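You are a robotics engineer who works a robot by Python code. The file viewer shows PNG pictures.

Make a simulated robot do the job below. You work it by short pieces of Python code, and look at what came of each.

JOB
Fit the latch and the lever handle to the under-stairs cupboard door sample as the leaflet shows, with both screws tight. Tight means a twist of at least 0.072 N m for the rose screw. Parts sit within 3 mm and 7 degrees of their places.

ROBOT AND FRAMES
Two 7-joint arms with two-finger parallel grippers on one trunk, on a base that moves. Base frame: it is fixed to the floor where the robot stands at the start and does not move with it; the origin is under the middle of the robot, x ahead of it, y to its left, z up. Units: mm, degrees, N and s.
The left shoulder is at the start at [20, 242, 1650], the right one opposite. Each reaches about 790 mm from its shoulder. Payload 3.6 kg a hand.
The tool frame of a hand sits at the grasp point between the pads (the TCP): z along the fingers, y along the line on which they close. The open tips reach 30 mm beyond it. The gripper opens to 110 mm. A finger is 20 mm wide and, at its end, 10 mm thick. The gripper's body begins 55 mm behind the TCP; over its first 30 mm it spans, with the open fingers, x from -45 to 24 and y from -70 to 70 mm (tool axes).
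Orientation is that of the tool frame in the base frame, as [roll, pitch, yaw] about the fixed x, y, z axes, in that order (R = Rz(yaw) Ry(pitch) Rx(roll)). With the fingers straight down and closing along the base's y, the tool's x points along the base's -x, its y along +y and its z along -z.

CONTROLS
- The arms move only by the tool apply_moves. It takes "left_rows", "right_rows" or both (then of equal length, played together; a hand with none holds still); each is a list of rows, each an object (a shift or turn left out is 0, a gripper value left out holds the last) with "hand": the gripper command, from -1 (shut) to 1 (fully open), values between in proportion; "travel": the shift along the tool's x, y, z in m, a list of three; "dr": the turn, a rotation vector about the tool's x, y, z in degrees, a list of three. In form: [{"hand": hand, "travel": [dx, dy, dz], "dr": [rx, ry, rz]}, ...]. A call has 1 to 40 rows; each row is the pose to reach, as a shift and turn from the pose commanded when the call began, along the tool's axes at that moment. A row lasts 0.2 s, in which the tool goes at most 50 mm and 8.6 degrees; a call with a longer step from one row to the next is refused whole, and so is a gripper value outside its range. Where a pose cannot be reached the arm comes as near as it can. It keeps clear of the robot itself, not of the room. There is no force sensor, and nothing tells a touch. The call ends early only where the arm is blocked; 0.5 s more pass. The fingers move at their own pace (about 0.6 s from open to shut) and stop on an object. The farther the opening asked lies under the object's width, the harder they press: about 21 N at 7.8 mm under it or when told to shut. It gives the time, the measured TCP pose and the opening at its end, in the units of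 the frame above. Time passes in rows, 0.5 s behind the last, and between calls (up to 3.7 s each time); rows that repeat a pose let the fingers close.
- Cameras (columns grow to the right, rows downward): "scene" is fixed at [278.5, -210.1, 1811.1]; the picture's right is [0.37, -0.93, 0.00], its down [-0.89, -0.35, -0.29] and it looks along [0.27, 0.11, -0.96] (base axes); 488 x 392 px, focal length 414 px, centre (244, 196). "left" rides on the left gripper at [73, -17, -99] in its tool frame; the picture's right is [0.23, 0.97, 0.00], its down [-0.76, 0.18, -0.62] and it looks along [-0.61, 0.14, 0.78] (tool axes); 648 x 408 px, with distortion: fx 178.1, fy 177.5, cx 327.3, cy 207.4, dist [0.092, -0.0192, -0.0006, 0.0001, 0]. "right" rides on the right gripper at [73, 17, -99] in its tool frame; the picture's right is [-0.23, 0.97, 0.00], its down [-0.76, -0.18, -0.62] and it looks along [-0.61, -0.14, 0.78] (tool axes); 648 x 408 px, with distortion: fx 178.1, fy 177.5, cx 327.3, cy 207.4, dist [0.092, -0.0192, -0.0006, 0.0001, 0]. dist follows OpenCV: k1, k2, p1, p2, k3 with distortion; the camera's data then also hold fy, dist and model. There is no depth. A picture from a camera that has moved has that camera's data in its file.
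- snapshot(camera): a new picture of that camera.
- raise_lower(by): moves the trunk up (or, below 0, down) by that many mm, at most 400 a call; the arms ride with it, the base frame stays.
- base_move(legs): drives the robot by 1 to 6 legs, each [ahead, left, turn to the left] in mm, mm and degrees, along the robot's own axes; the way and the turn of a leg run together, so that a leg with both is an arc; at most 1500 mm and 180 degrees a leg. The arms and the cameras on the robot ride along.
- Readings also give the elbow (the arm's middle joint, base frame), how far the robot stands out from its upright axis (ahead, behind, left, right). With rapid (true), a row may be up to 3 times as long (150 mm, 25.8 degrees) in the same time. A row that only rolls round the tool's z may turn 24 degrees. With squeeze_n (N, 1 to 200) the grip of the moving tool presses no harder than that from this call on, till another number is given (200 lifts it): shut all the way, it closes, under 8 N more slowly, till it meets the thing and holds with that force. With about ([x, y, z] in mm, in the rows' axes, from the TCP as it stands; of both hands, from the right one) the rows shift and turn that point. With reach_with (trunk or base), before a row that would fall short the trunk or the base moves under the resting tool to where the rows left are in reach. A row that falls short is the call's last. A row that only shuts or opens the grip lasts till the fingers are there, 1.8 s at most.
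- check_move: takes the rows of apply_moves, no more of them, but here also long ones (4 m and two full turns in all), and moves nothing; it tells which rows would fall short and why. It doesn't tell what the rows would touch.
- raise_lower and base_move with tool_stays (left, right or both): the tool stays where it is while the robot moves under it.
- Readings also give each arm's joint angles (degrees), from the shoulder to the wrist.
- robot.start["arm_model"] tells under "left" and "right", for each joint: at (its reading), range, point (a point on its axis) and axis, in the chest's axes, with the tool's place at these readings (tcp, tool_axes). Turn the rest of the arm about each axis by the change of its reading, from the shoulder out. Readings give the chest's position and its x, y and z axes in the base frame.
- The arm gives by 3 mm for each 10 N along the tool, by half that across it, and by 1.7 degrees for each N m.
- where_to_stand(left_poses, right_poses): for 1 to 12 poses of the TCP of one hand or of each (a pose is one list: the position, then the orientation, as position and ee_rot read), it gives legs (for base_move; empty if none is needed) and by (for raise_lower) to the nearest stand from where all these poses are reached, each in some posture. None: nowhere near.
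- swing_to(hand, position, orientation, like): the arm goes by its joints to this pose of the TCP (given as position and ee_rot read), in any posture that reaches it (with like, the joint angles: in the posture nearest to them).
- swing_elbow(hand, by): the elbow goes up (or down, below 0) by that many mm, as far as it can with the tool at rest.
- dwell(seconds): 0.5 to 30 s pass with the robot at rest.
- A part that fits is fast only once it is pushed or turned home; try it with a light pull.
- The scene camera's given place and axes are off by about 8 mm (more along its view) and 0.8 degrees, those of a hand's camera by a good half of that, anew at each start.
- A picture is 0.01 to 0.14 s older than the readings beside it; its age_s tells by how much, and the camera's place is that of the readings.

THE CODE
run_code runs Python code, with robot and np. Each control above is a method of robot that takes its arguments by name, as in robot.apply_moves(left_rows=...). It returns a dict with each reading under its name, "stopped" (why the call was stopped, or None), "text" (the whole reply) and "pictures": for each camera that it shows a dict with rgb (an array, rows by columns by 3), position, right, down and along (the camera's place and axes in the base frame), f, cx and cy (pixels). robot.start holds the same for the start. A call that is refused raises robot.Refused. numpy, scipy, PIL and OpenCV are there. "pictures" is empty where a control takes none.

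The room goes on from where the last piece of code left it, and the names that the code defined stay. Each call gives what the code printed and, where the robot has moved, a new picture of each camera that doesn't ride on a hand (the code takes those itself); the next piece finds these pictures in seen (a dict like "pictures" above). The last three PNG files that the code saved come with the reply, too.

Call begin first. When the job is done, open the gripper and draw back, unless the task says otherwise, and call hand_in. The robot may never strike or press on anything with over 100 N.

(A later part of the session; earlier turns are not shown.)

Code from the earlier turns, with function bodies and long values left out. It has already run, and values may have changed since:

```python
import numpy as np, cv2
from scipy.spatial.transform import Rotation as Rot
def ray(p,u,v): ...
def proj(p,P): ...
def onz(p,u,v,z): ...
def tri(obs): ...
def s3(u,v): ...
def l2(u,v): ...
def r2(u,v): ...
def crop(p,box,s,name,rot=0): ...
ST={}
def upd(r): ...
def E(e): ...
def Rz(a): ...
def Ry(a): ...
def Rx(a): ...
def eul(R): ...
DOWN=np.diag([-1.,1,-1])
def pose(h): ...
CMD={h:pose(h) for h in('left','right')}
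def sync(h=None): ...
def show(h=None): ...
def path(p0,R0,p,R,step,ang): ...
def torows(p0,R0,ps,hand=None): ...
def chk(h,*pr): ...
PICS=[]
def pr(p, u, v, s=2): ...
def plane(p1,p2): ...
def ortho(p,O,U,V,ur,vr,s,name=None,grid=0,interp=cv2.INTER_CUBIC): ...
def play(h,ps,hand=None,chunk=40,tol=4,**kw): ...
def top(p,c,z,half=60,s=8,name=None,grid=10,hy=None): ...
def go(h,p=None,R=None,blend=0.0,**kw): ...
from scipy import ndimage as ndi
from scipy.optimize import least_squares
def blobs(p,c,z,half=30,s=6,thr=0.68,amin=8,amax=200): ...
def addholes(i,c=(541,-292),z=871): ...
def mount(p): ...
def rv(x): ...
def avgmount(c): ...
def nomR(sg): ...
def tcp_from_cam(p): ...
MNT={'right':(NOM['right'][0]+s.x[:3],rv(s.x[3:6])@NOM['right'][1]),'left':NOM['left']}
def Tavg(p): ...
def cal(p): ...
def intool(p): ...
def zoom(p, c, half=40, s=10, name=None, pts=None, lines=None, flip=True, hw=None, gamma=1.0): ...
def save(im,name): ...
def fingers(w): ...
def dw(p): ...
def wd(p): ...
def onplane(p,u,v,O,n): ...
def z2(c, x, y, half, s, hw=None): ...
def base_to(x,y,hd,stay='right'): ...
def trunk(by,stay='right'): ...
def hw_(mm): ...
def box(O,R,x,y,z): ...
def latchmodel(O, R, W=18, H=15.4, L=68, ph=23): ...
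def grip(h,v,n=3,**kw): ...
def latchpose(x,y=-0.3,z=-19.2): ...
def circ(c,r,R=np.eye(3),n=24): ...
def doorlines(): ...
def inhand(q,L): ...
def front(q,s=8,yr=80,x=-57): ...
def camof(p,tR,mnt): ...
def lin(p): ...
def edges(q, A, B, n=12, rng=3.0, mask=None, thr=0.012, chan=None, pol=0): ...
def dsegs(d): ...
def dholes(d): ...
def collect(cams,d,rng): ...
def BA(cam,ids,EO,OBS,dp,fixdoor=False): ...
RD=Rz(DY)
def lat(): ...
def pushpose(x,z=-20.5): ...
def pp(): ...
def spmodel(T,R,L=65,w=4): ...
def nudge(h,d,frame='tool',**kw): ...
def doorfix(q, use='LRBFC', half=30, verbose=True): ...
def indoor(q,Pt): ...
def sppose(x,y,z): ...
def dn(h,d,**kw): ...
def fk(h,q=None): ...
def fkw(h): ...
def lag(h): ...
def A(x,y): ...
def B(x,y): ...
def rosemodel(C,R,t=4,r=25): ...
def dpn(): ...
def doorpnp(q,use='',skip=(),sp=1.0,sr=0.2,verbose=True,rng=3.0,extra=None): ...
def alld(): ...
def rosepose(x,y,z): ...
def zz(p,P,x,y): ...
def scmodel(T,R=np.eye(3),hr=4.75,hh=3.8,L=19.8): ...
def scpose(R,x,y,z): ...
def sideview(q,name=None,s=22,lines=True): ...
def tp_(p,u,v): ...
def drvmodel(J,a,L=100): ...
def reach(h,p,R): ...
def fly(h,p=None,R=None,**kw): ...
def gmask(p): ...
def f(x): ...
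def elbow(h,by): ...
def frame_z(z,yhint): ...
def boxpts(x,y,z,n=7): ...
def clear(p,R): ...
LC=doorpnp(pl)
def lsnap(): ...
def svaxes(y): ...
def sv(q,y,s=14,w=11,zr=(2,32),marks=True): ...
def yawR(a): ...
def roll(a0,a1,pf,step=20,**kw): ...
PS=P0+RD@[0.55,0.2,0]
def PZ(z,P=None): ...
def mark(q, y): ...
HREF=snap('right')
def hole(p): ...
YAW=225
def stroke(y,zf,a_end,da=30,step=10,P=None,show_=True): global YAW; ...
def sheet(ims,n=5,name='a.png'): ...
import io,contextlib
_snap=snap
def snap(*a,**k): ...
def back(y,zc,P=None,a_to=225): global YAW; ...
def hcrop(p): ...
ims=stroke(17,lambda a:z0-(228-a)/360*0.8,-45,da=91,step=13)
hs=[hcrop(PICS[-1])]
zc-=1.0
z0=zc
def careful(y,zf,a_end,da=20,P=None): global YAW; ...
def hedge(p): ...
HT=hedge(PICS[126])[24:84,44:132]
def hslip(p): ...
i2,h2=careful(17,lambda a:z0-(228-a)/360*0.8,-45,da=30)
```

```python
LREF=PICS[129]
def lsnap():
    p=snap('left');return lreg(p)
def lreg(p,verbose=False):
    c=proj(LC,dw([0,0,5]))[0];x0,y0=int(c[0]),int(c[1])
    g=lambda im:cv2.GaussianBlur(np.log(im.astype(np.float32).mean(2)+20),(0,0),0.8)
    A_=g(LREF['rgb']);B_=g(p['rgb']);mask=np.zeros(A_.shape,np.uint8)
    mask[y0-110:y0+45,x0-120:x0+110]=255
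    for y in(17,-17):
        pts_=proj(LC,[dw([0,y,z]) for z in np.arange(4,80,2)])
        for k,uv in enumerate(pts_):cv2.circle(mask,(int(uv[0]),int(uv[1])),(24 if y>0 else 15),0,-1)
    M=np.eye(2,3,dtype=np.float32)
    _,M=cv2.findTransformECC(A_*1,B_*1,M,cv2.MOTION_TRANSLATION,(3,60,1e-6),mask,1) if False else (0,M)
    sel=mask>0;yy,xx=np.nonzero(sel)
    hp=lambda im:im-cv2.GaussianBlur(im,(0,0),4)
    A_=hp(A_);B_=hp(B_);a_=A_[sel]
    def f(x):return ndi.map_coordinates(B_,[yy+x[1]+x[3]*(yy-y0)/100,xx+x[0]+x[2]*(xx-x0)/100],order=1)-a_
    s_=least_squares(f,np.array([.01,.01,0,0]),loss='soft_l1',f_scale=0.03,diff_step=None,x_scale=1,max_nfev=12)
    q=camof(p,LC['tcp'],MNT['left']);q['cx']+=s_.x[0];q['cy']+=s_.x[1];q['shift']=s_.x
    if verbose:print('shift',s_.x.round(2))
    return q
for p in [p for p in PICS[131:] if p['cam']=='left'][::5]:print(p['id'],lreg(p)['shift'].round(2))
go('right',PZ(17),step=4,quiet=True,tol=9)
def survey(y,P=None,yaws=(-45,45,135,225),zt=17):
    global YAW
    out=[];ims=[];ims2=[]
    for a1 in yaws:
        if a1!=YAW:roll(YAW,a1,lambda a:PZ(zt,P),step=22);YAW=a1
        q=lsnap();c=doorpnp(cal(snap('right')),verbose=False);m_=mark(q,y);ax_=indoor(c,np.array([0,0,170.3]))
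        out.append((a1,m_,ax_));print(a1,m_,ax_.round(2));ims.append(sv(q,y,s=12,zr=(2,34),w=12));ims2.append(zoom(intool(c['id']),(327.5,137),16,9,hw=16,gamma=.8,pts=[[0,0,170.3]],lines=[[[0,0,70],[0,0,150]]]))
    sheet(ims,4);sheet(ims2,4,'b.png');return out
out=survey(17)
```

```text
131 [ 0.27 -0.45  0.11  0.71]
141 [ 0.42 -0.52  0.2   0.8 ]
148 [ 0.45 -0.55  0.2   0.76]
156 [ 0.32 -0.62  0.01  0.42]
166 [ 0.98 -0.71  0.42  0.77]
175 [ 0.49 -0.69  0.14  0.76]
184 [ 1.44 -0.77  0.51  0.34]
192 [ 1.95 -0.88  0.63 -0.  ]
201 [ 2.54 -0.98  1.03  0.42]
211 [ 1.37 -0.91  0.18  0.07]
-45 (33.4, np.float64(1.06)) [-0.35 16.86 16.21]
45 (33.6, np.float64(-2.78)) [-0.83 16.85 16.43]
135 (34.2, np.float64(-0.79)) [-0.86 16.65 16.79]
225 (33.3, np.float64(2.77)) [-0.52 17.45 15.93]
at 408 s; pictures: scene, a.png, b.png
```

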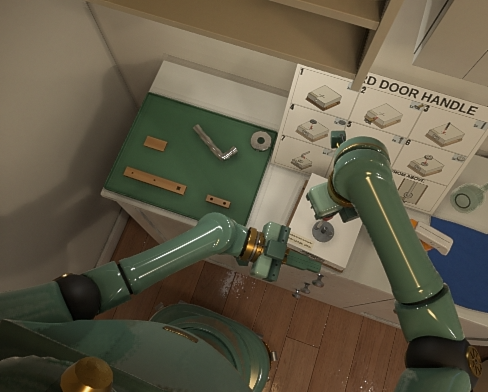

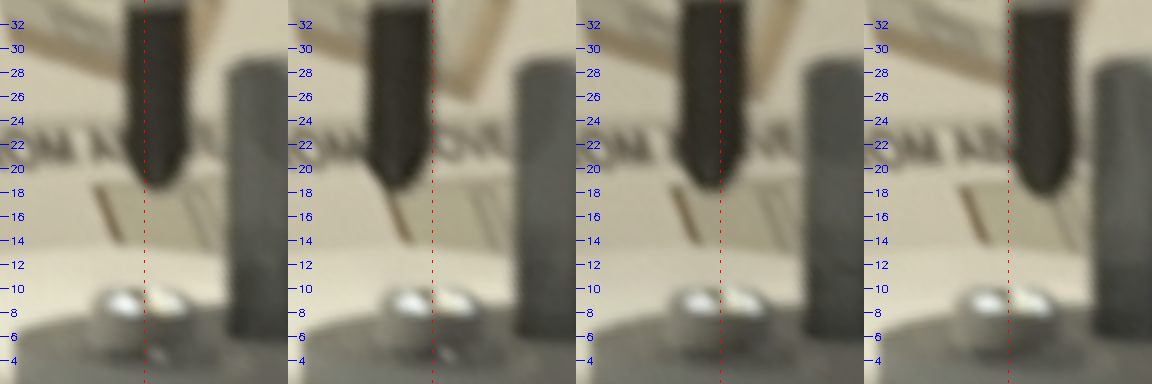

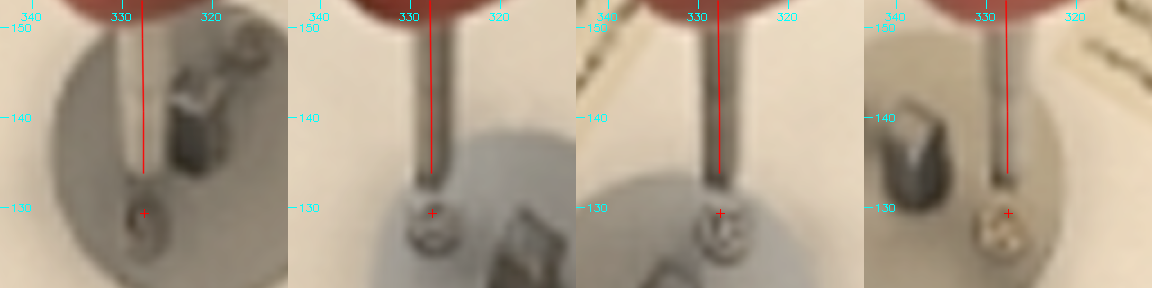

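```python
d_,u_=svaxes(17)
A_=np.array([[u_@yawR(a)[:,0],u_@yawR(a)[:,1],1] for a,_,_ in out]);sol=np.linalg.lstsq(A_,np.array([m[1] for _,m,_ in out]),rcond=None)[0];print('tip offset',sol)
TY=0.2
def headz(q,y):
    d,u=svaxes(y);s=10
    im=ortho(q,dw([0,y,0]),u,[0,0,-1],(-4,4),(-14,-5),s).astype(float).mean(2)
    w=np.clip(im-np.percentile(im,90),0,None);return round(14-(w.sum(1)*np.arange(len(w))).sum()/w.sum()/s,2)
def enter(y,P,ztop,zc,tries=3):
    # hover 2 mm over the head, centre the tip with both cameras, go in, then centre the hand
    d,u=svaxes(y);off=np.zeros(3)
    go('right',PZ(ztop+1.5,P),step=3,quiet=True)
    for k in range(tries):
        q=lsnap();mz,mu=mark(q,y);c=doorpnp(cal(snap('right')),verbose=False)
        e=c['tcp'][0]+c['tcp'][1]@np.array([0,TY,169.5])-dw([0,y,0]);ty=c['tcp'][1][:,1];ey=e@ty
        v=np.linalg.solve(np.array([u[:2],ty[:2]]),[mu,ey]);print(' hover mark',mz,'off u',mu,'off y',round(ey,2))
        if np.linalg.norm(v)<0.45:break
        off[:2]-=v*0.9;go('right',PZ(ztop+1.5,P)+off,step=2,quiet=True)
    go('right',PZ(zc,P)+off,step=1.2,quiet=True,tol=9);q=lsnap();print(' entered',mark(q,y),'head',headz(q,y),'hand offset',(off@RD).round(1))
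    return off,q
PS=PS+RD@[0.4,0,0]
off,q=enter(17,PS,10,4.5)
sheet([sv(q,17)],1)
```

```text
tip offset [-2.8573786  -0.62580951  0.065     ]
 hover mark 28.1 off u 2.63 off y -0.43
 hover mark 28.0 off u 1.79 off y -0.62
 hover mark 28.3 off u -0.38 off y 0.54
 entered (23.1, np.float64(-0.49)) head 9.36 hand offset [3.  2.3 0. ]
at 412 s; pictures: scene, a.png
```

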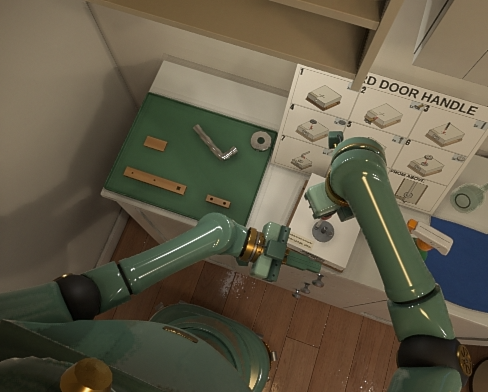

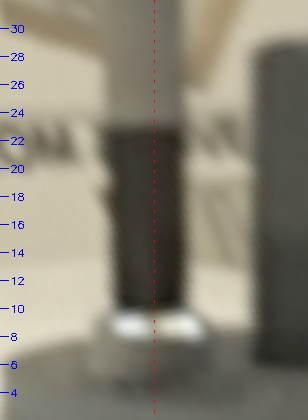

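```python
def tipv(p):
    im=p['rgb'].astype(float);return None
def turn(y,P,zf,a_end,da=20,step=7,stop=True):
    global YAW
    ims=[];hs=[];best=mark(lsnap(),y)[0];s0=hslip(snap('right'))
    while YAW>a_end+1e-6:
        a1=max(YAW-da,a_end);r=roll(YAW,a1,lambda a:PZ(zf(a),P),step=step,tol=9);YAW=a1
        q=lsnap();qr=snap('right');mz,mu=mark(q,y);best=min(best,mz);sl=hslip(qr)-s0
        c=doorpnp(cal(qr),verbose=False);dy=np.degrees(Rot.from_matrix(c['tcp'][1]@CMD['right'][1].T).as_rotvec())[2]
        print('yaw',YAW,'zcmd',round(zf(YAW),2),'mark',mz,mu,'head',headz(q,y),'slip',sl,'yaw err',round(dy,2),'open',ST['right_opening'])
        ims.append(sv(q,y,s=12,zr=(2,30),w=10));hs.append(hcrop(qr))
        if r.get('off') or (stop and (mz>best+0.45 or abs(mu)>1.1 or abs(sl)>1.6)):print('STOP');break
    return ims,hs
go('right',PZ(4.0),step=1,quiet=True,tol=9);print(mark(lsnap(),17))
ims,hs=turn(17,PS,lambda a:3.0-(225-a)/360*0.8,-45)
sheet(ims,6);sheet(hs,4,'b.png')
```

```text
(22.1, np.float64(-0.24))
yaw 205 zcmd 2.96 mark 22.1 0.03 head 9.18 slip 0.0 yaw err -0.08 open 32.3
yaw 185 zcmd 2.91 mark 22.0 0.07 head 8.9 slip 0.0 yaw err -0.13 open 32.3
yaw 165 zcmd 2.87 mark 22.0 -0.33 head 9.06 slip 0.0 yaw err -0.04 open 32.3
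yaw 145 zcmd 2.82 mark 22.0 -0.16 head 9.09 slip 0.25 yaw err 0.04 open 32.3
yaw 125 zcmd 2.78 mark 21.9 -0.06 head 9.08 slip 0.25 yaw err -0.18 open 32.3
yaw 105 zcmd 2.73 mark 21.8 0.42 head 9.04 slip 0.25 yaw err -0.16 open 32.3
yaw 85 zcmd 2.69 mark 21.8 -0.07 head 8.85 slip 0.25 yaw err -0.06 open 32.3
yaw 65 zcmd 2.64 mark 21.7 -0.11 head 9.03 slip 0.25 yaw err 0.07 open 32.3
yaw 45 zcmd 2.6 mark 21.7 -0.02 head 8.88 slip 0.0 yaw err 0.08 open 32.3
yaw 25 zcmd 2.56 mark 21.6 0.19 head 8.84 slip 0.0 yaw err 0.07 open 32.3
yaw 5 zcmd 2.51 mark 21.6 0.14 head 8.68 slip 0.25 yaw err 0.15 open 32.3
yaw -15 zcmd 2.47 mark 21.5 -0.3 head 8.78 slip 0.0 yaw err 0.1 open 32.3
yaw -35 zcmd 2.42 mark 21.5 -0.2 head 8.8 slip 0.5 yaw err 0.29 open 32.3
yaw -45 zcmd 2.4 mark 21.5 -0.14 head 8.81 slip 0.75 yaw err -0.31 open 32.3
at 427 s; pictures: scene, a.png, b.png
```

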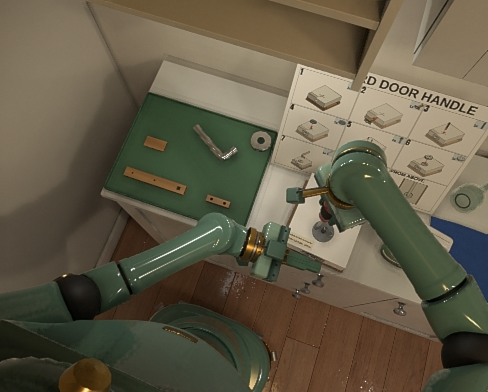

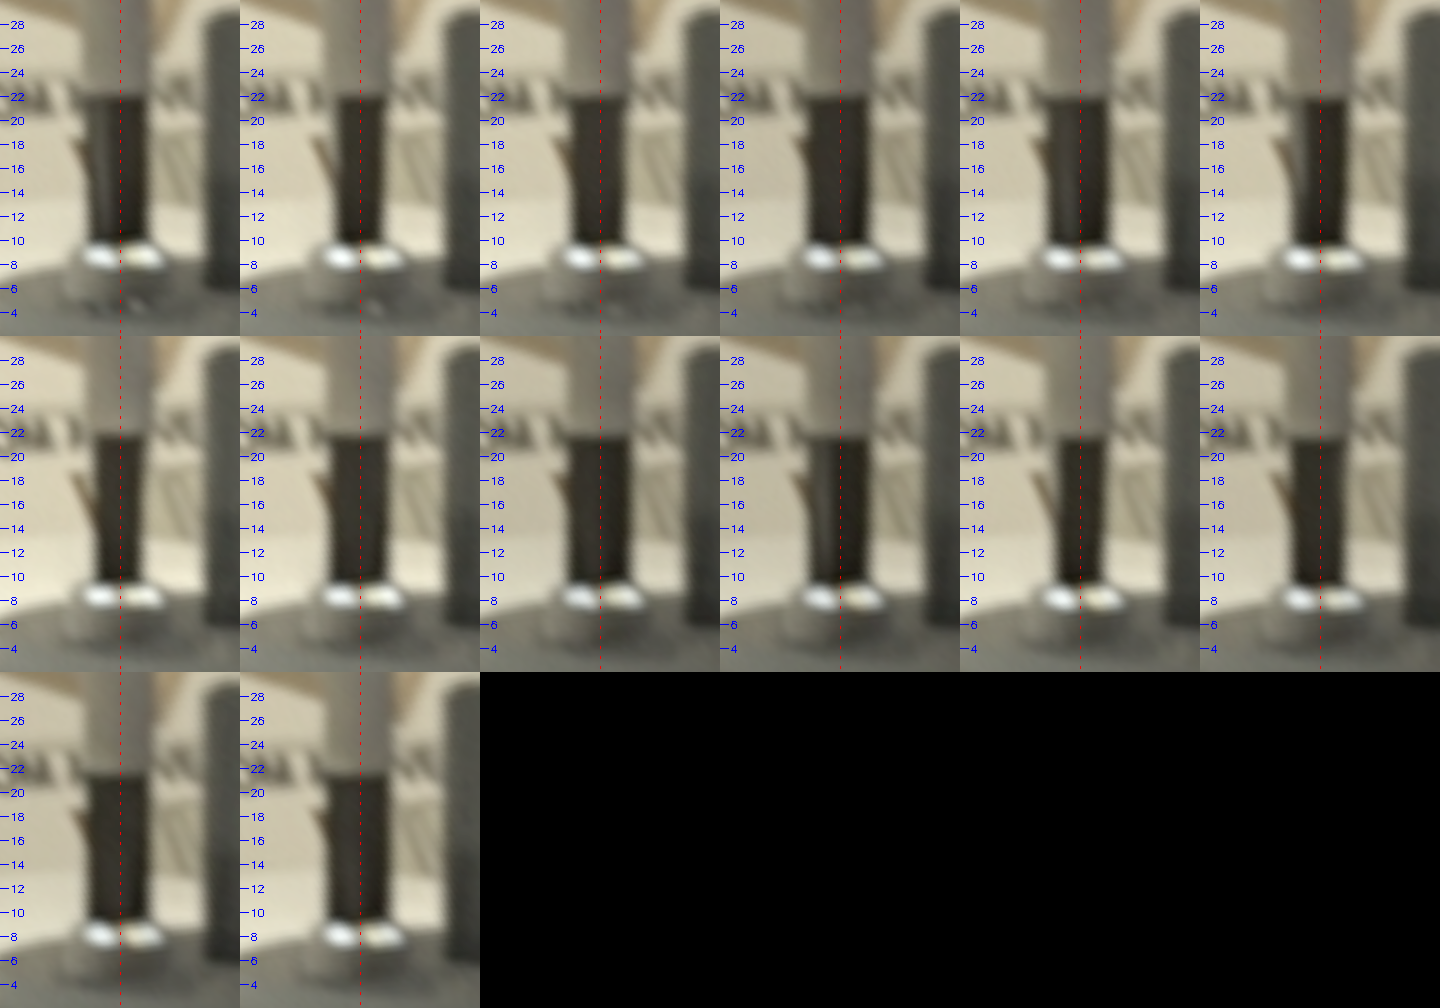

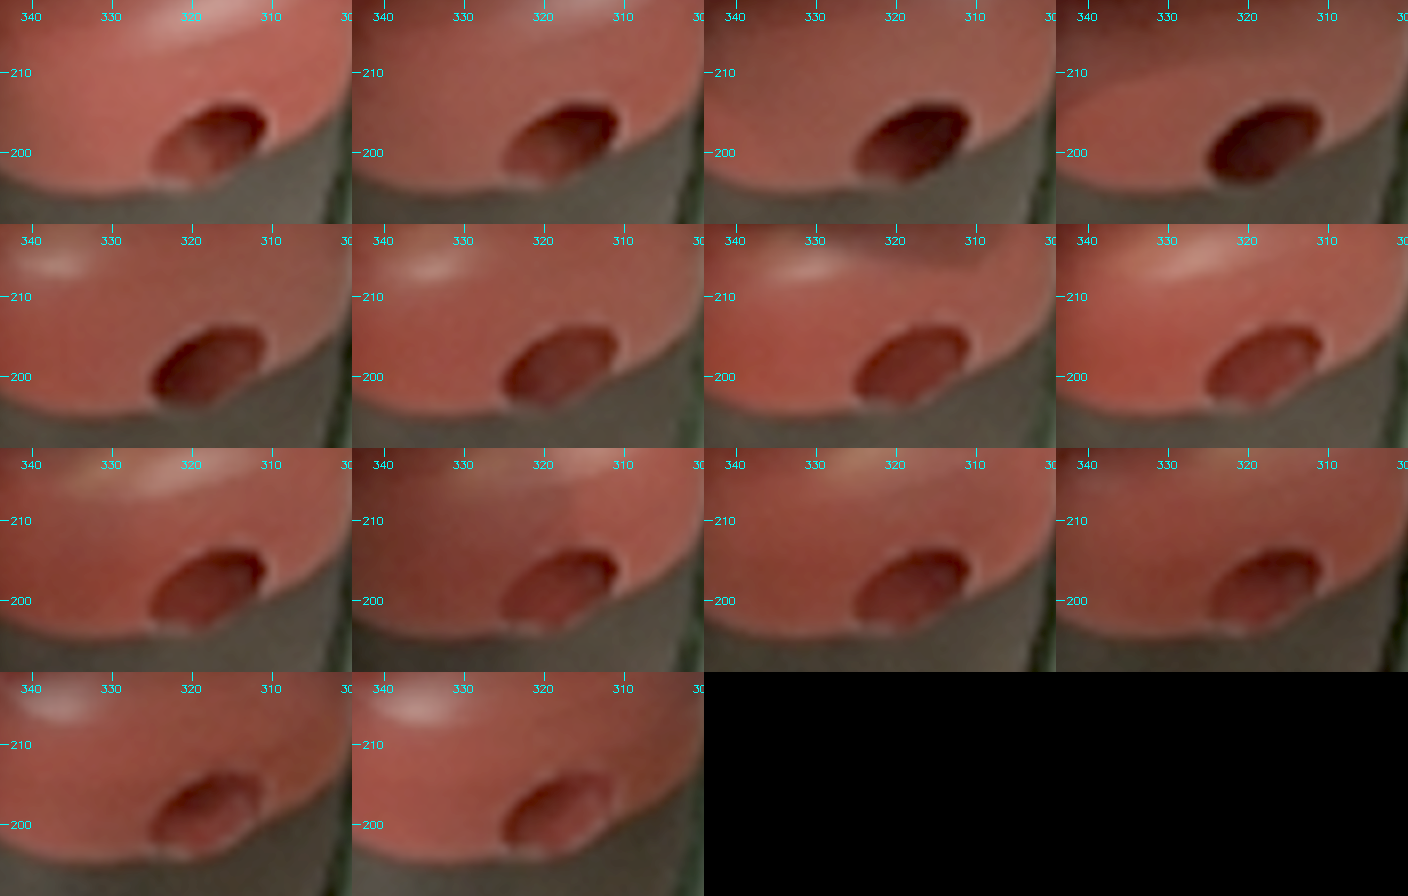

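```python
def reset(P,ztop,a_to=225):
    global YAW
    roll(YAW,YAW+3,lambda a:CMD['right'][0].copy(),step=3,tol=9);YAW+=3
    go('right',PZ(ztop+5,P),step=2.5,quiet=True,tol=9)
    roll(YAW,a_to,lambda a:PZ(ztop+5,P),step=22);YAW=a_to
reset(PS,9,228)
off,q=enter(17,PS,9,3.5)
go('right',PZ(2.5),step=1,quiet=True,tol=9);m_=mark(lsnap(),17);print(m_)
if m_[0]<23.2 and abs(m_[1])<0.8:
    ims,hs=turn(17,PS,lambda a:2.0,48,da=15,step=5)
    sheet(ims,6);sheet(hs,4,'b.png')
```

```text
hover mark 27.8 off u 0.34 off y -0.22
 entered (21.5, np.float64(-0.25)) head 8.71 hand offset [0. 0. 0.]
(21.5, np.float64(-0.27))
yaw 213 zcmd 2.0 mark 21.5 -0.12 head 8.61 slip 0.0 yaw err -0.01 open 32.3
yaw 198 zcmd 2.0 mark 21.5 0.2 head 8.59 slip 0.0 yaw err -0.01 open 32.3
yaw 183 zcmd 2.0 mark 21.4 -0.0 head 8.53 slip -0.25 yaw err -0.24 open 32.3
yaw 168 zcmd 2.0 mark 21.4 -0.34 head 8.55 slip -0.25 yaw err -0.04 open 32.3
yaw 153 zcmd 2.0 mark 21.4 -0.29 head 8.59 slip 0.0 yaw err -0.14 open 32.3
yaw 138 zcmd 2.0 mark 21.4 -0.07 head 8.47 slip 0.25 yaw err -0.39 open 32.3
yaw 123 zcmd 2.0 mark 21.3 0.12 head 8.56 slip 0.25 yaw err -0.38 open 32.3
yaw 108 zcmd 2.0 mark 21.2 0.38 head 8.58 slip 0.0 yaw err -0.08 open 32.3
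yaw 93 zcmd 2.0 mark 21.2 0.18 head 8.32 slip 0.0 yaw err -0.04 open 32.3
yaw 78 zcmd 2.0 mark 21.1 -0.09 head 8.36 slip 0.25 yaw err 0.05 open 32.3
yaw 63 zcmd 2.0 mark 21.1 -0.16 head 8.31 slip 0.0 yaw err 0.04 open 32.3
yaw 48 zcmd 2.0 mark 21.1 -0.05 head 8.34 slip 0.0 yaw err -0.13 open 32.3
at 446 s; pictures: scene, a.png, b.png
```

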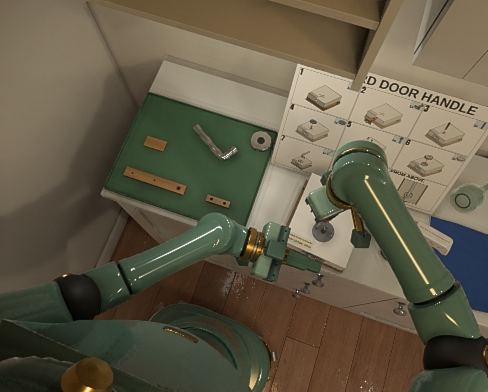

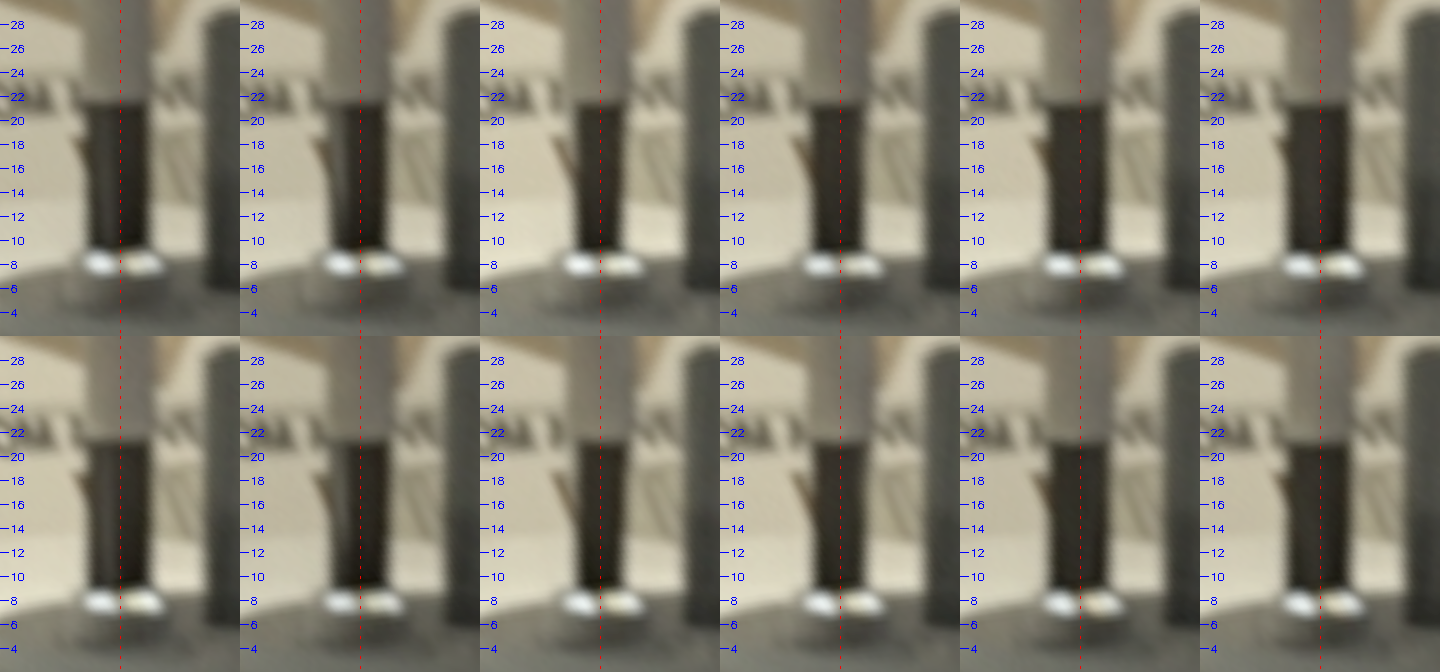

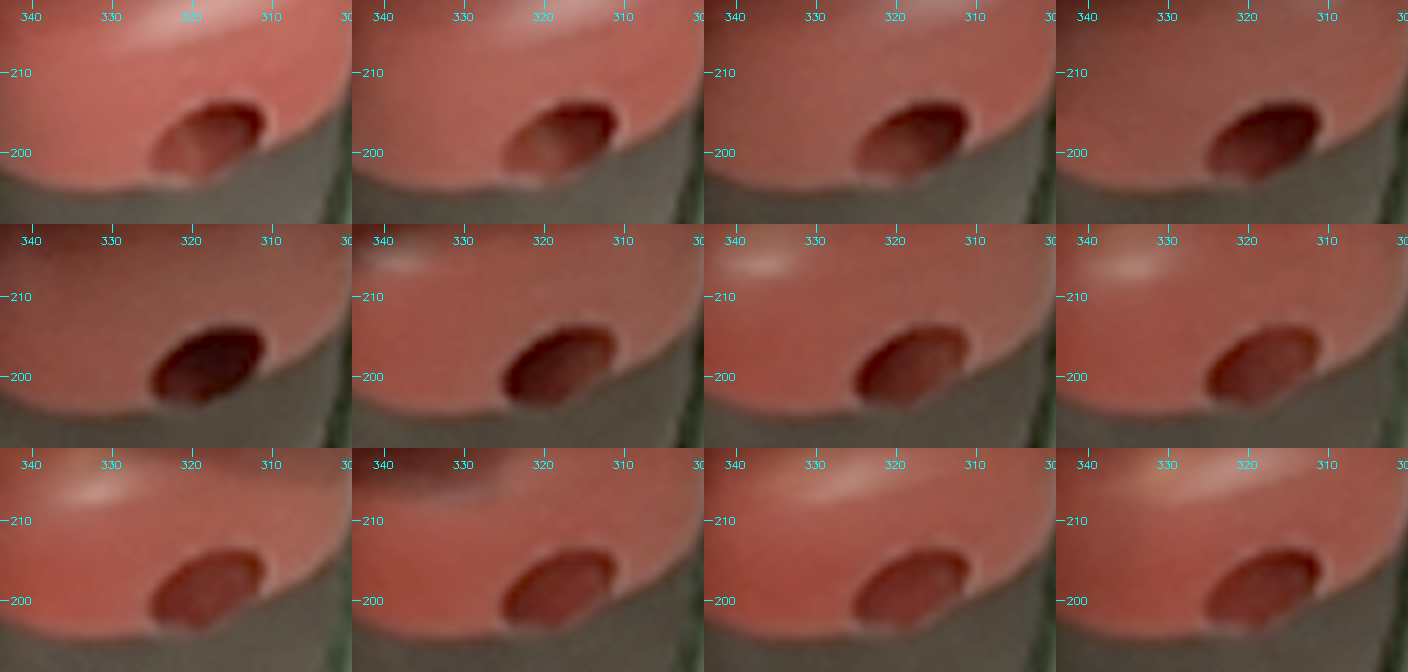

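```python
ims,hs=turn(17,PS,lambda a:1.6,-45,da=15.5,step=5)
sheet(ims,6);sheet(hs,4,'b.png')
```

```text
yaw 32.5 zcmd 1.6 mark 21.0 0.17 head 8.36 slip -0.25 yaw err -0.22 open 32.3
yaw 17.0 zcmd 1.6 mark 21.0 0.41 head 8.3 slip -0.25 yaw err 0.18 open 32.3
yaw 1.5 zcmd 1.6 mark 21.0 0.06 head 8.42 slip -0.25 yaw err 0.2 open 32.3
yaw -14.0 zcmd 1.6 mark 21.0 -0.3 head 8.37 slip 0.0 yaw err -0.04 open 32.3
yaw -29.5 zcmd 1.6 mark 21.0 -0.2 head 8.39 slip 0.0 yaw err 0.17 open 32.3
yaw -45.0 zcmd 1.6 mark 21.0 -0.17 head 8.45 slip 0.75 yaw err -0.02 open 32.3
at 453 s; pictures: scene, a.png, b.png
```

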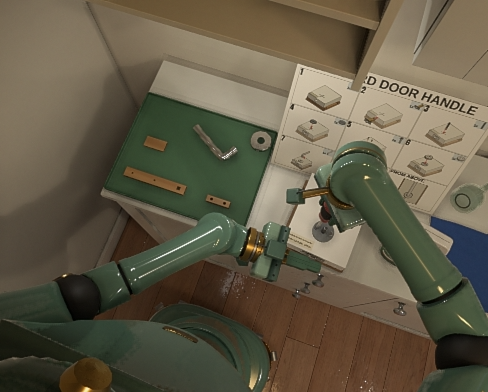

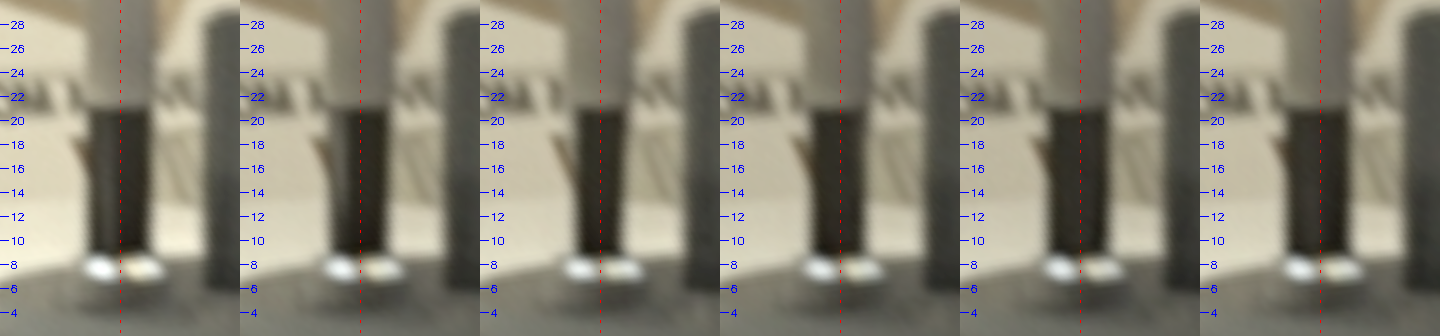

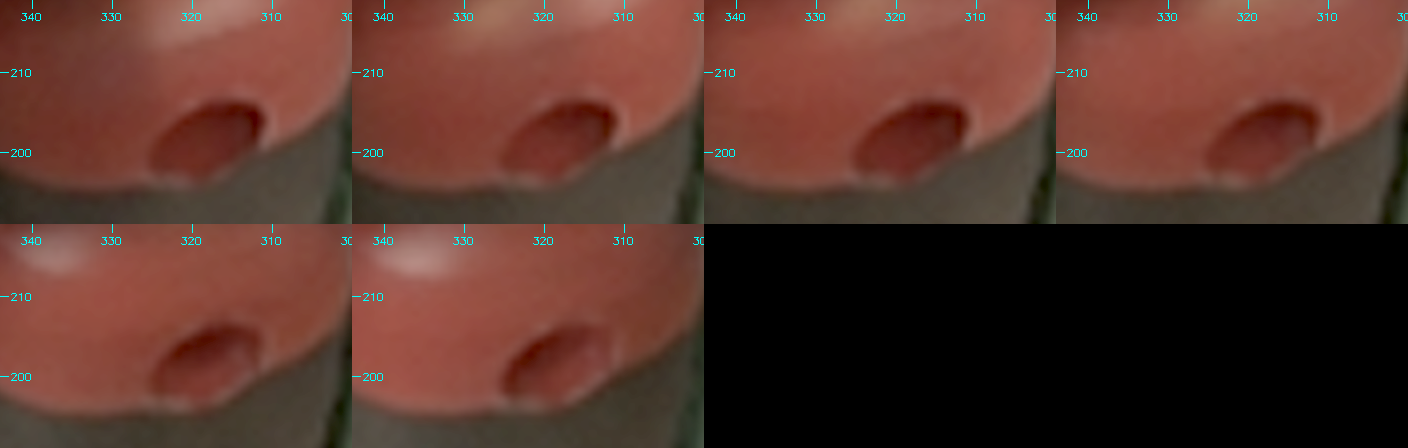

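```python
def yawof(p):
    R=RD.T@Tavg(p)[1]@DOWN;return np.degrees(np.arctan2(R[1,0],R[0,0]))
rs=[p for p in PICS[131:] if p['cam']=='right']
sel=[p for p in rs if abs(yawof(p)+45)<1.2]
def himg(p):
    return cv2.GaussianBlur(np.log(p['rgb'][...,0].astype(np.float32)+12),(0,0),0.7)
def hshift(p,ref,box=(192,212,305,330)):
    A_=himg(ref);B_=himg(p);yy,xx=np.mgrid[box[0]:box[1],box[2]:box[3]];a_=A_[yy,xx];a_=a_-a_.mean()
    def f(x):
        b=ndi.map_coordinates(B_,[yy+x[1],xx+x[0]],order=3,prefilter=True);return (b-b.mean()-a_).ravel()
    return least_squares(f,[0.01,0.01],diff_step=None).x
for p in sel:
    c=doorpnp(cal(p),verbose=False,sp=5,sr=2);R=RD.T@c['tcp'][1]@DOWN
    print(p['id'],'reading',round(yawof(p),2),'pnp yaw',round(np.degrees(np.arctan2(R[1,0],R[0,0])),3),'hole shift',hshift(p,sel[-1]).round(2))
```

```text
136 reading -45.1 pnp yaw -45.324 hole shift [-0.61 -0.13]
169 reading -45.32 pnp yaw -45.579 hole shift [-0.58 -0.3 ]
176 reading -45.09 pnp yaw -45.348 hole shift [-0.49 -0.27]
183 reading -45.2 pnp yaw -45.507 hole shift [-0.42 -0.34]
190 reading -45.12 pnp yaw -45.223 hole shift [-0.21 -0.86]
212 reading -44.95 pnp yaw -45.141 hole shift [-0.03 -1.12]
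214 reading -45.02 pnp yaw -45.254 hole shift [-0.01 -1.13]
258 reading -45.08 pnp yaw -45.333 hole shift [-0.04 -0.02]
302 reading -44.76 pnp yaw -45.042 hole shift [ 0. -0.]
at 453 s; pictures: none, as the robot has not moved
```

```python
def pyaw(p):
    c=doorpnp(cal(p),verbose=False,sp=5,sr=2);R=RD.T@c['tcp'][1]@DOWN;return np.degrees(np.arctan2(R[1,0],R[0,0]))
def wrap(a):return (a+180)%360-180
prev={a:[p for p in PICS[259:290] if p['cam']=='right' and abs(wrap(yawof(p)-a))<1.2] for a in np.arange(213,47,-15)}
PREV={a:(v[-1],wrap(pyaw(v[-1])-a)) for a,v in prev.items() if v};print({int(a):round(v[1],2) for a,v in PREV.items()})
for k in range(3):
    roll(YAW,YAW+1,lambda a:CMD['right'][0].copy(),step=3,tol=9);YAW+=1;print(YAW,round(wrap(pyaw(snap('right'))-YAW),2))
go('right',PZ(14),step=2.5,quiet=True,tol=9);print('out',round(wrap(pyaw(snap('right'))-YAW),2))
roll(YAW,228,lambda a:PZ(14),step=22);YAW=228
off,q=enter(17,PS,8.6,3.0)
go('right',PZ(1.5),step=1,quiet=True,tol=9);m_=mark(lsnap(),17);print(m_)
def turn2(y,P,zc,a_end,da=15,step=5,ref=None):
    global YAW
    ims=[];hs=[];best=mark(lsnap(),y)[0];s0=hslip(snap('right'))
    while YAW>a_end+1e-6:
        a1=max(YAW-da,a_end);r=roll(YAW,a1,lambda a:PZ(zc,P),step=step,tol=9);YAW=a1
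        q=lsnap();qr=snap('right');mz,mu=mark(q,y);best=min(best,mz);sl=hslip(qr)-s0
        dy=wrap(pyaw(qr)-YAW);ex=''
        if ref and YAW in ref:ex=('vs ref',round(dy-ref[YAW][1],2),hshift(qr,ref[YAW][0]).round(2))
        print('yaw',YAW,'mark',mz,mu,'head',headz(q,y),'slip',sl,'lag',round(dy,2),ex,'open',ST['right_opening'])
        ims.append(sv(q,y,s=12,zr=(2,30),w=10));hs.append(hcrop(qr))
        if r.get('off') or mz>best+0.45 or abs(mu)>1.1 or abs(sl)>1.6:print('STOP');break
    return ims,hs
if m_[0]<22.5 and abs(m_[1])<0.8:
    ims,hs=turn2(17,PS,1.5,153,ref=PREV)
    sheet(ims,6);sheet(hs,4,'b.png')
```

```text
{213: np.float64(-0.34), 198: np.float64(0.03), 183: np.float64(-0.29), 168: np.float64(-0.02), 153: np.float64(-0.15), 138: np.float64(-0.45), 123: np.float64(-0.42), 108: np.float64(-0.11), 93: np.float64(-0.05), 78: np.float64(0.05), 63: np.float64(0.06), 48: np.float64(-0.14)}
-44.0 -0.4
-43.0 -0.45
-42.0 -0.52
out -0.33
 hover mark 27.4 off u 0.1 off y -0.17
 entered (21.0, np.float64(-0.18)) head 8.34 hand offset [0. 0. 0.]
(21.0, np.float64(-0.19))
yaw 213 mark 21.0 -0.12 head 8.25 slip 0.0 lag -0.14 ('vs ref', np.float64(0.2), array([0.09, 0.03])) open 32.3
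yaw 198 mark 21.0 0.26 head 8.25 slip 0.0 lag 0.15 ('vs ref', np.float64(0.12), array([0.09, 0.02])) open 32.3
yaw 183 mark 21.0 0.05 head 8.11 slip 0.0 lag 0.22 ('vs ref', np.float64(0.51), array([0.1 , 0.01])) open 32.3
yaw 168 mark 21.0 -0.29 head 8.17 slip 0.0 lag 0.18 ('vs ref', np.float64(0.21), array([0.08, 0.02])) open 32.3
yaw 153 mark 21.0 -0.25 head 8.13 slip 0.0 lag 0.31 ('vs ref', np.float64(0.47), array([0.09, 0.06])) open 32.3
at 467 s; pictures: scene, a.png, b.png
```

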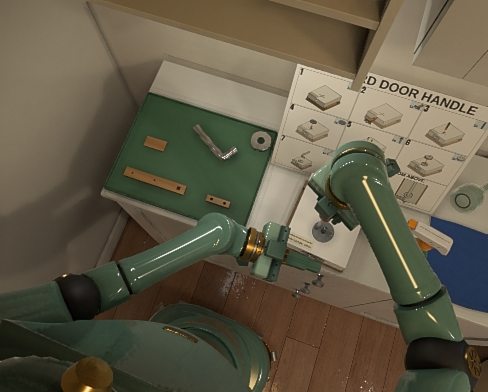

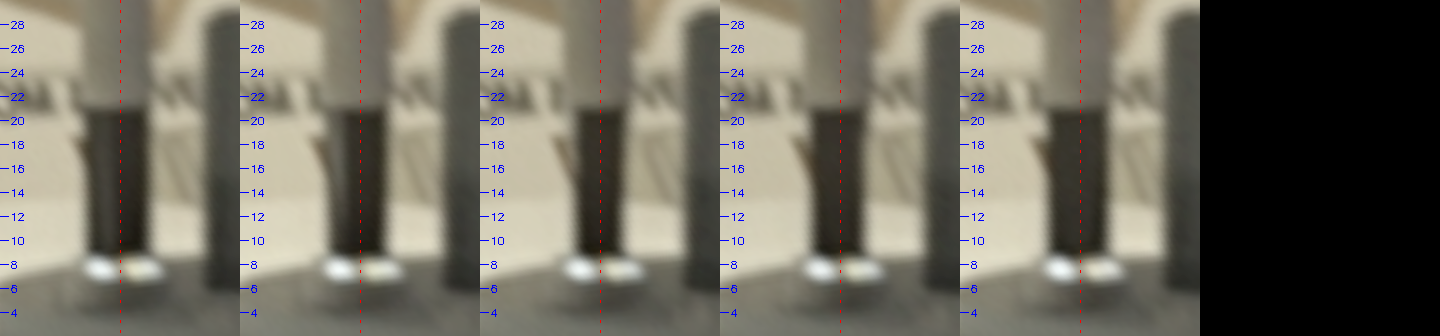

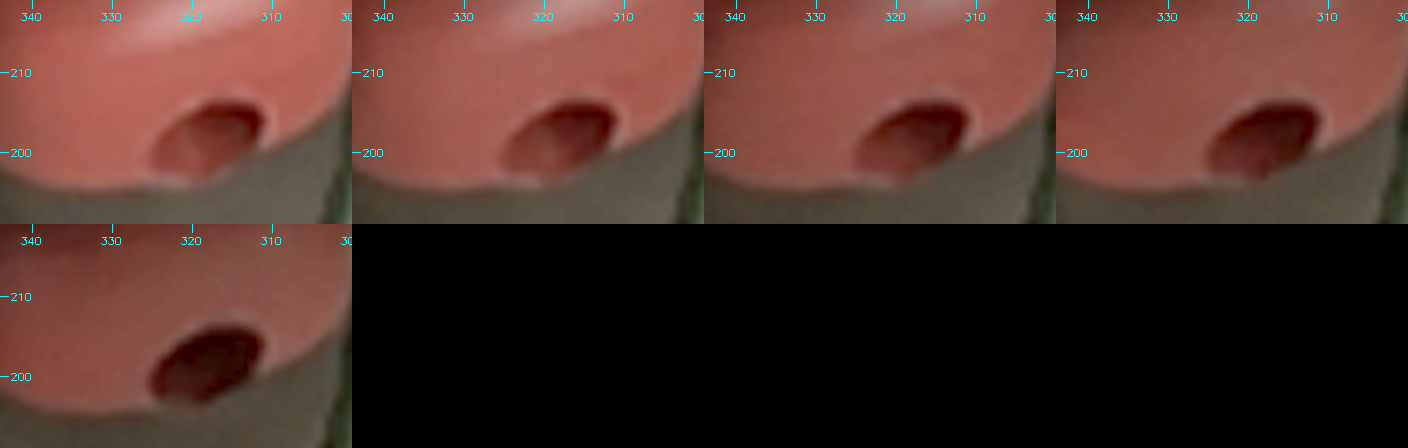

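```python
def lagseries(P,z,n=8,da=2,y=None):
    global YAW
    L=[];Rd=[]
    for k in range(n):
        roll(YAW,YAW-da,lambda a:PZ(z,P),step=da,tol=9);YAW-=da
        p=snap('right');L.append(wrap(pyaw(p)-YAW));Rd.append(wrap(yawof(p)-YAW))
    print('pnp',np.round(L,2),np.mean(L).round(3),'reading',np.round(Rd,2),np.mean(Rd).round(3),'slip',hslip(p),mark(lsnap(),y) if y else '')
    return np.array(L),np.array(Rd)
def torquetest(y,P,z,ztop):
    global YAW
    a0=YAW;L1,R1=lagseries(P,z,y=y)
    roll(YAW,YAW+1.5,lambda a:PZ(z,P),step=3,tol=9);YAW+=1.5
    go('right',PZ(ztop+4,P),step=2.5,quiet=True,tol=9)
    roll(YAW,a0+15,lambda a:PZ(ztop+4,P),step=10);roll(a0+15,a0,lambda a:PZ(ztop+4,P),step=5);YAW=a0
    L0,R0_=lagseries(P,ztop+4)
    d=L1.mean()-L0.mean();se=np.sqrt(L1.var(ddof=1)/len(L1)+L0.var(ddof=1)/len(L0))
    print('twist N m: camera',round(d/1.7,3),'+-',round(se/1.7,3),'readings',round((R1.mean()-R0_.mean())/1.7,3))
torquetest(17,PS,1.5,8.6)
```

```text
pnp [0.11 0.4  0.44 0.33 0.3  0.73 0.46 0.32] 0.387 reading [0.27 0.67 0.63 0.33 0.39 0.95 0.61 0.47] 0.54 slip 1.25 (21.0, np.float64(-0.13))
pnp [-0.02 -0.03 -0.25 -0.07 -0.44 -0.21 -0.09 -0.34] -0.182 reading [ 0.05  0.06 -0.04 -0.03 -0.26 -0.12 -0.12 -0.12] -0.073 slip 1.25 
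twist N m: camera 0.335 +- 0.049 readings 0.36
at 479 s; pictures: scene
```

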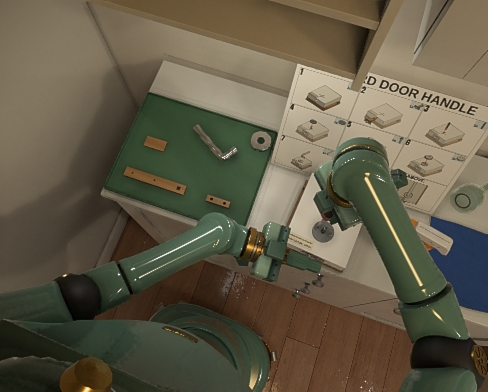

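```python
go('right',PZ(38),step=8,quiet=True)
PS2=PS+RD@[0,-34,0]
go('right',PZ(38,PS2),step=12,quiet=True)
roll(YAW,-45,lambda a:PZ(38,PS2),step=22);YAW=-45
go('right',PZ(17,PS2),step=6)
out=survey(-17,PS2)
d_,u_=svaxes(-17)
A_=np.array([[u_@yawR(a)[:,0],u_@yawR(a)[:,1],1] for a,_,_ in out]);sol=np.linalg.lstsq(A_,np.array([m[1] for _,m,_ in out]),rcond=None)[0];print('tip offset',sol,'axis',np.mean([o[2] for o in out],0))
```

```text
right at [ 543.3 -309.7 1058.1] err [-0.6  0.7  0.5] rot err [ 0.1 -0.   0.2] open 32.3 q [61.7, 39.2, -70.6, 98.1, 104.1, -112.7, 138.3]
-45 (34.0, np.float64(0.7)) [  0.05 -16.88  16.8 ]
45 (33.9, np.float64(0.88)) [ -0.1  -17.34  16.73]
135 (34.2, np.float64(1.07)) [ -0.19 -16.84  16.42]
225 (34.0, np.float64(0.58)) [  0.35 -16.6   16.47]
tip offset [0.14314092 0.19035671 0.8075    ] axis [  0.02756975 -16.91570587  16.60587229]
at 489 s; pictures: scene, a.png, b.png
```

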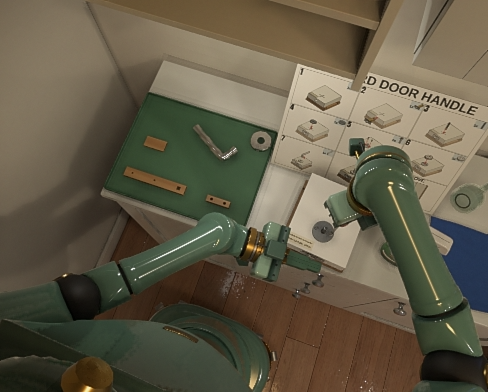

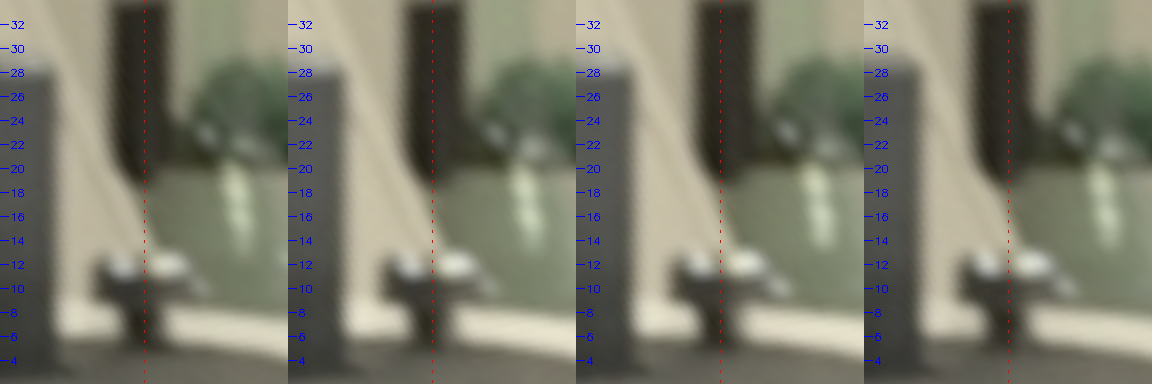

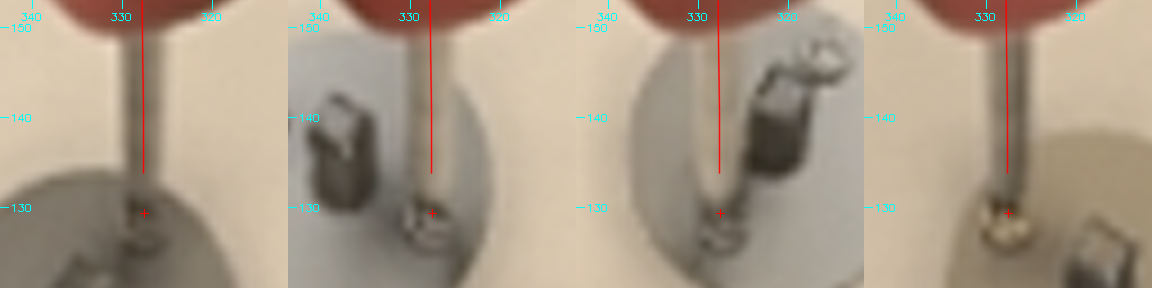

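```python
_mark=mark
def mark(q,y):
    if y>0:return _mark(q,y)
    d,u=svaxes(y);s=10
    im=ortho(q,dw([0,y,0]),u,[0,0,-1],(-7,6),(-40,-14),s).astype(float).mean(2)
    row=im[205:240].mean(0) if im[205:240,45:85].min()<70 else im[150:190].mean(0)
    g=ndi.gaussian_filter1d(row,4,order=1);k=int(np.argmin(g[14:85]))+14;off=k/s-7+2.3
    c=int(round((off+7-0.6)*s));pr_=im[:,max(c-7,0):c+7].mean(1);g=ndi.gaussian_filter1d(pr_,6,order=1)
    k=int(np.argmin(g[10:220]))+10
    return round(40-k/s,2),round(off,2)
off,q=enter(-17,PS2,11,6.5)
ims=[sv(q,-17,s=12,zr=(2,30),w=10)]
m_=mark(q,-17)
if m_[0]<27 and abs(m_[1])<0.9:
    go('right',PZ(5.2,PS2),step=1,quiet=True,tol=9)
    i2,hs=turn2(-17,PS2,5.0,-45,da=45,step=9);ims+=i2
sheet(ims,6)
```

```text
hover mark 29.4 off u -0.6 off y 0.24
 hover mark 28.8 off u 0.1 off y -0.09
 entered (26.3, -0.4) head 9.04 hand offset [-0.5 -0.2  0. ]
yaw 180 mark 26.3 0.2 head 9.2 slip 0.0 lag 0.16  open 32.3
yaw 135 mark 26.3 -0.4 head 8.92 slip 0.25 lag 0.19  open 32.3
yaw 90 mark 25.3 0.2 head 9.28 slip 0.25 lag 0.06  open 32.3
yaw 45 mark 25.1 -0.3 head 9.04 slip 0.0 lag -0.03  open 32.4
yaw 0 mark 24.9 0.1 head 8.97 slip 0.0 lag 0.18  open 32.4
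yaw -45 mark 24.9 -0.4 head 8.86 slip 0.75 lag -0.04  open 32.4
at 501 s; pictures: scene, a.png
```

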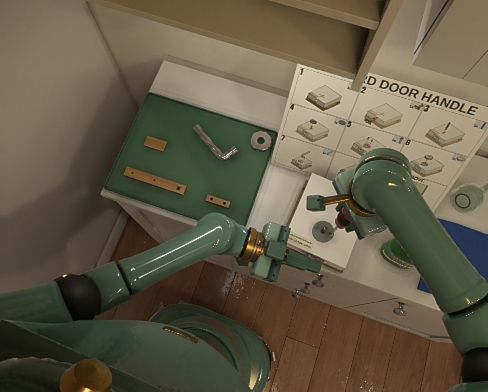

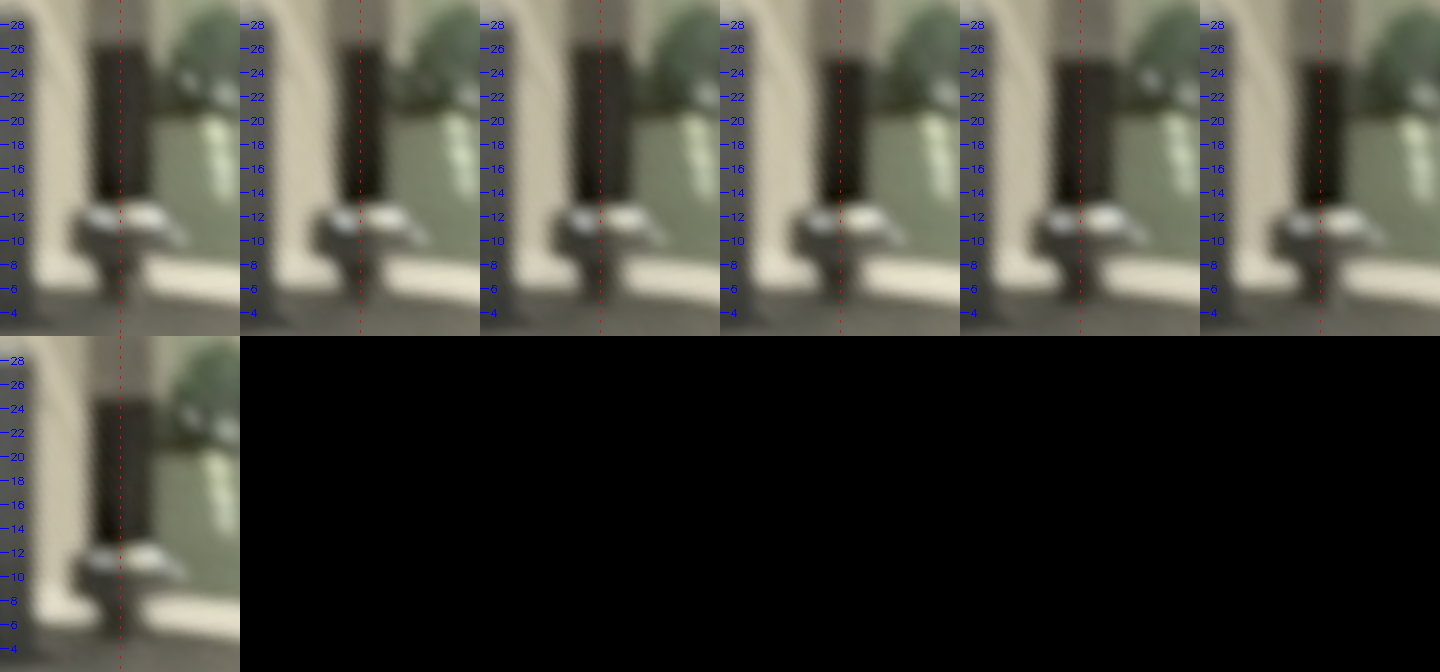

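```python
ims=[];mz=24.9
for k in range(4):
    ztop=mz-12.5
    reset(PS2,ztop-1,228)
    off,q=enter(-17,PS2,ztop-1,mz-19)
    m_=mark(q,-17)
    if not(m_[0]<mz+1.6 and abs(m_[1])<0.9):print('bad entry');ims.append(sv(q,-17,s=12,zr=(2,30),w=10));break
    go('right',PZ(mz-20,PS2),step=1,quiet=True,tol=9)
    i2,hs=turn2(-17,PS2,mz-20.2,-45,da=91,step=13);ims+=i2
    if YAW>-44:break
    mz=mark(lsnap(),-17)[0]
    if mz<22.4:break
sheet(ims,6)
```

```text
hover mark 30.5 off u 0.1 off y 0.11
 entered (24.8, -0.4) head 9.01 hand offset [0. 0. 0.]
yaw 137 mark 24.7 -0.4 head 9.25 slip 0.5 lag -0.19  open 32.4
yaw 46 mark 24.5 -0.4 head 9.59 slip 0.25 lag -0.16  open 32.4
yaw -45 mark 24.2 -0.4 head 9.97 slip 0.75 lag 0.14  open 32.4
 hover mark 28.9 off u -0.2 off y -0.68
 hover mark 29.4 off u -0.3 off y 0.91
 hover mark 29.5 off u 0.2 off y -0.19
 entered (24.2, -0.3) head 10.28 hand offset [-0.4 -0.2  0. ]
yaw 137 mark 24.0 -0.4 head 10.46 slip 0.25 lag -0.2  open 32.4
yaw 46 mark 23.8 -0.4 head 10.42 slip 0.0 lag 0.12  open 32.4
yaw -45 mark 23.6 -0.3 head 10.76 slip 0.75 lag -0.13  open 32.4
 hover mark 28.5 off u 0.7 off y 0.0
 hover mark 28.6 off u 0.5 off y 0.41
 hover mark 28.9 off u -1.0 off y -0.02
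 entered (23.6, -0.3) head 10.99 hand offset [-0.1  0.4  0. ]
yaw 137 mark 23.4 -0.5 head 10.64 slip 0.25 lag -0.12  open 32.4
yaw 46 mark 23.2 -0.5 head 10.68 slip 0.0 lag -0.14  open 32.4
yaw -45 mark 22.9 -0.4 head 10.61 slip 0.75 lag 0.02  open 32.4
 hover mark 27.5 off u 0.8 off y 0.34
 hover mark 27.7 off u 0.2 off y -0.16
 entered (22.9, -0.5) head 10.58 hand offset [0.3 0.8 0. ]
yaw 137 mark 22.8 -0.4 head 10.69 slip 0.25 lag 0.02  open 32.4
yaw 46 mark 22.6 -0.3 head 10.67 slip 0.0 lag -0.18  open 32.4
yaw -45 mark 22.3 -0.5 head 10.43 slip 0.75 lag -0.16  open 32.4
at 556 s; pictures: scene, a.png
```

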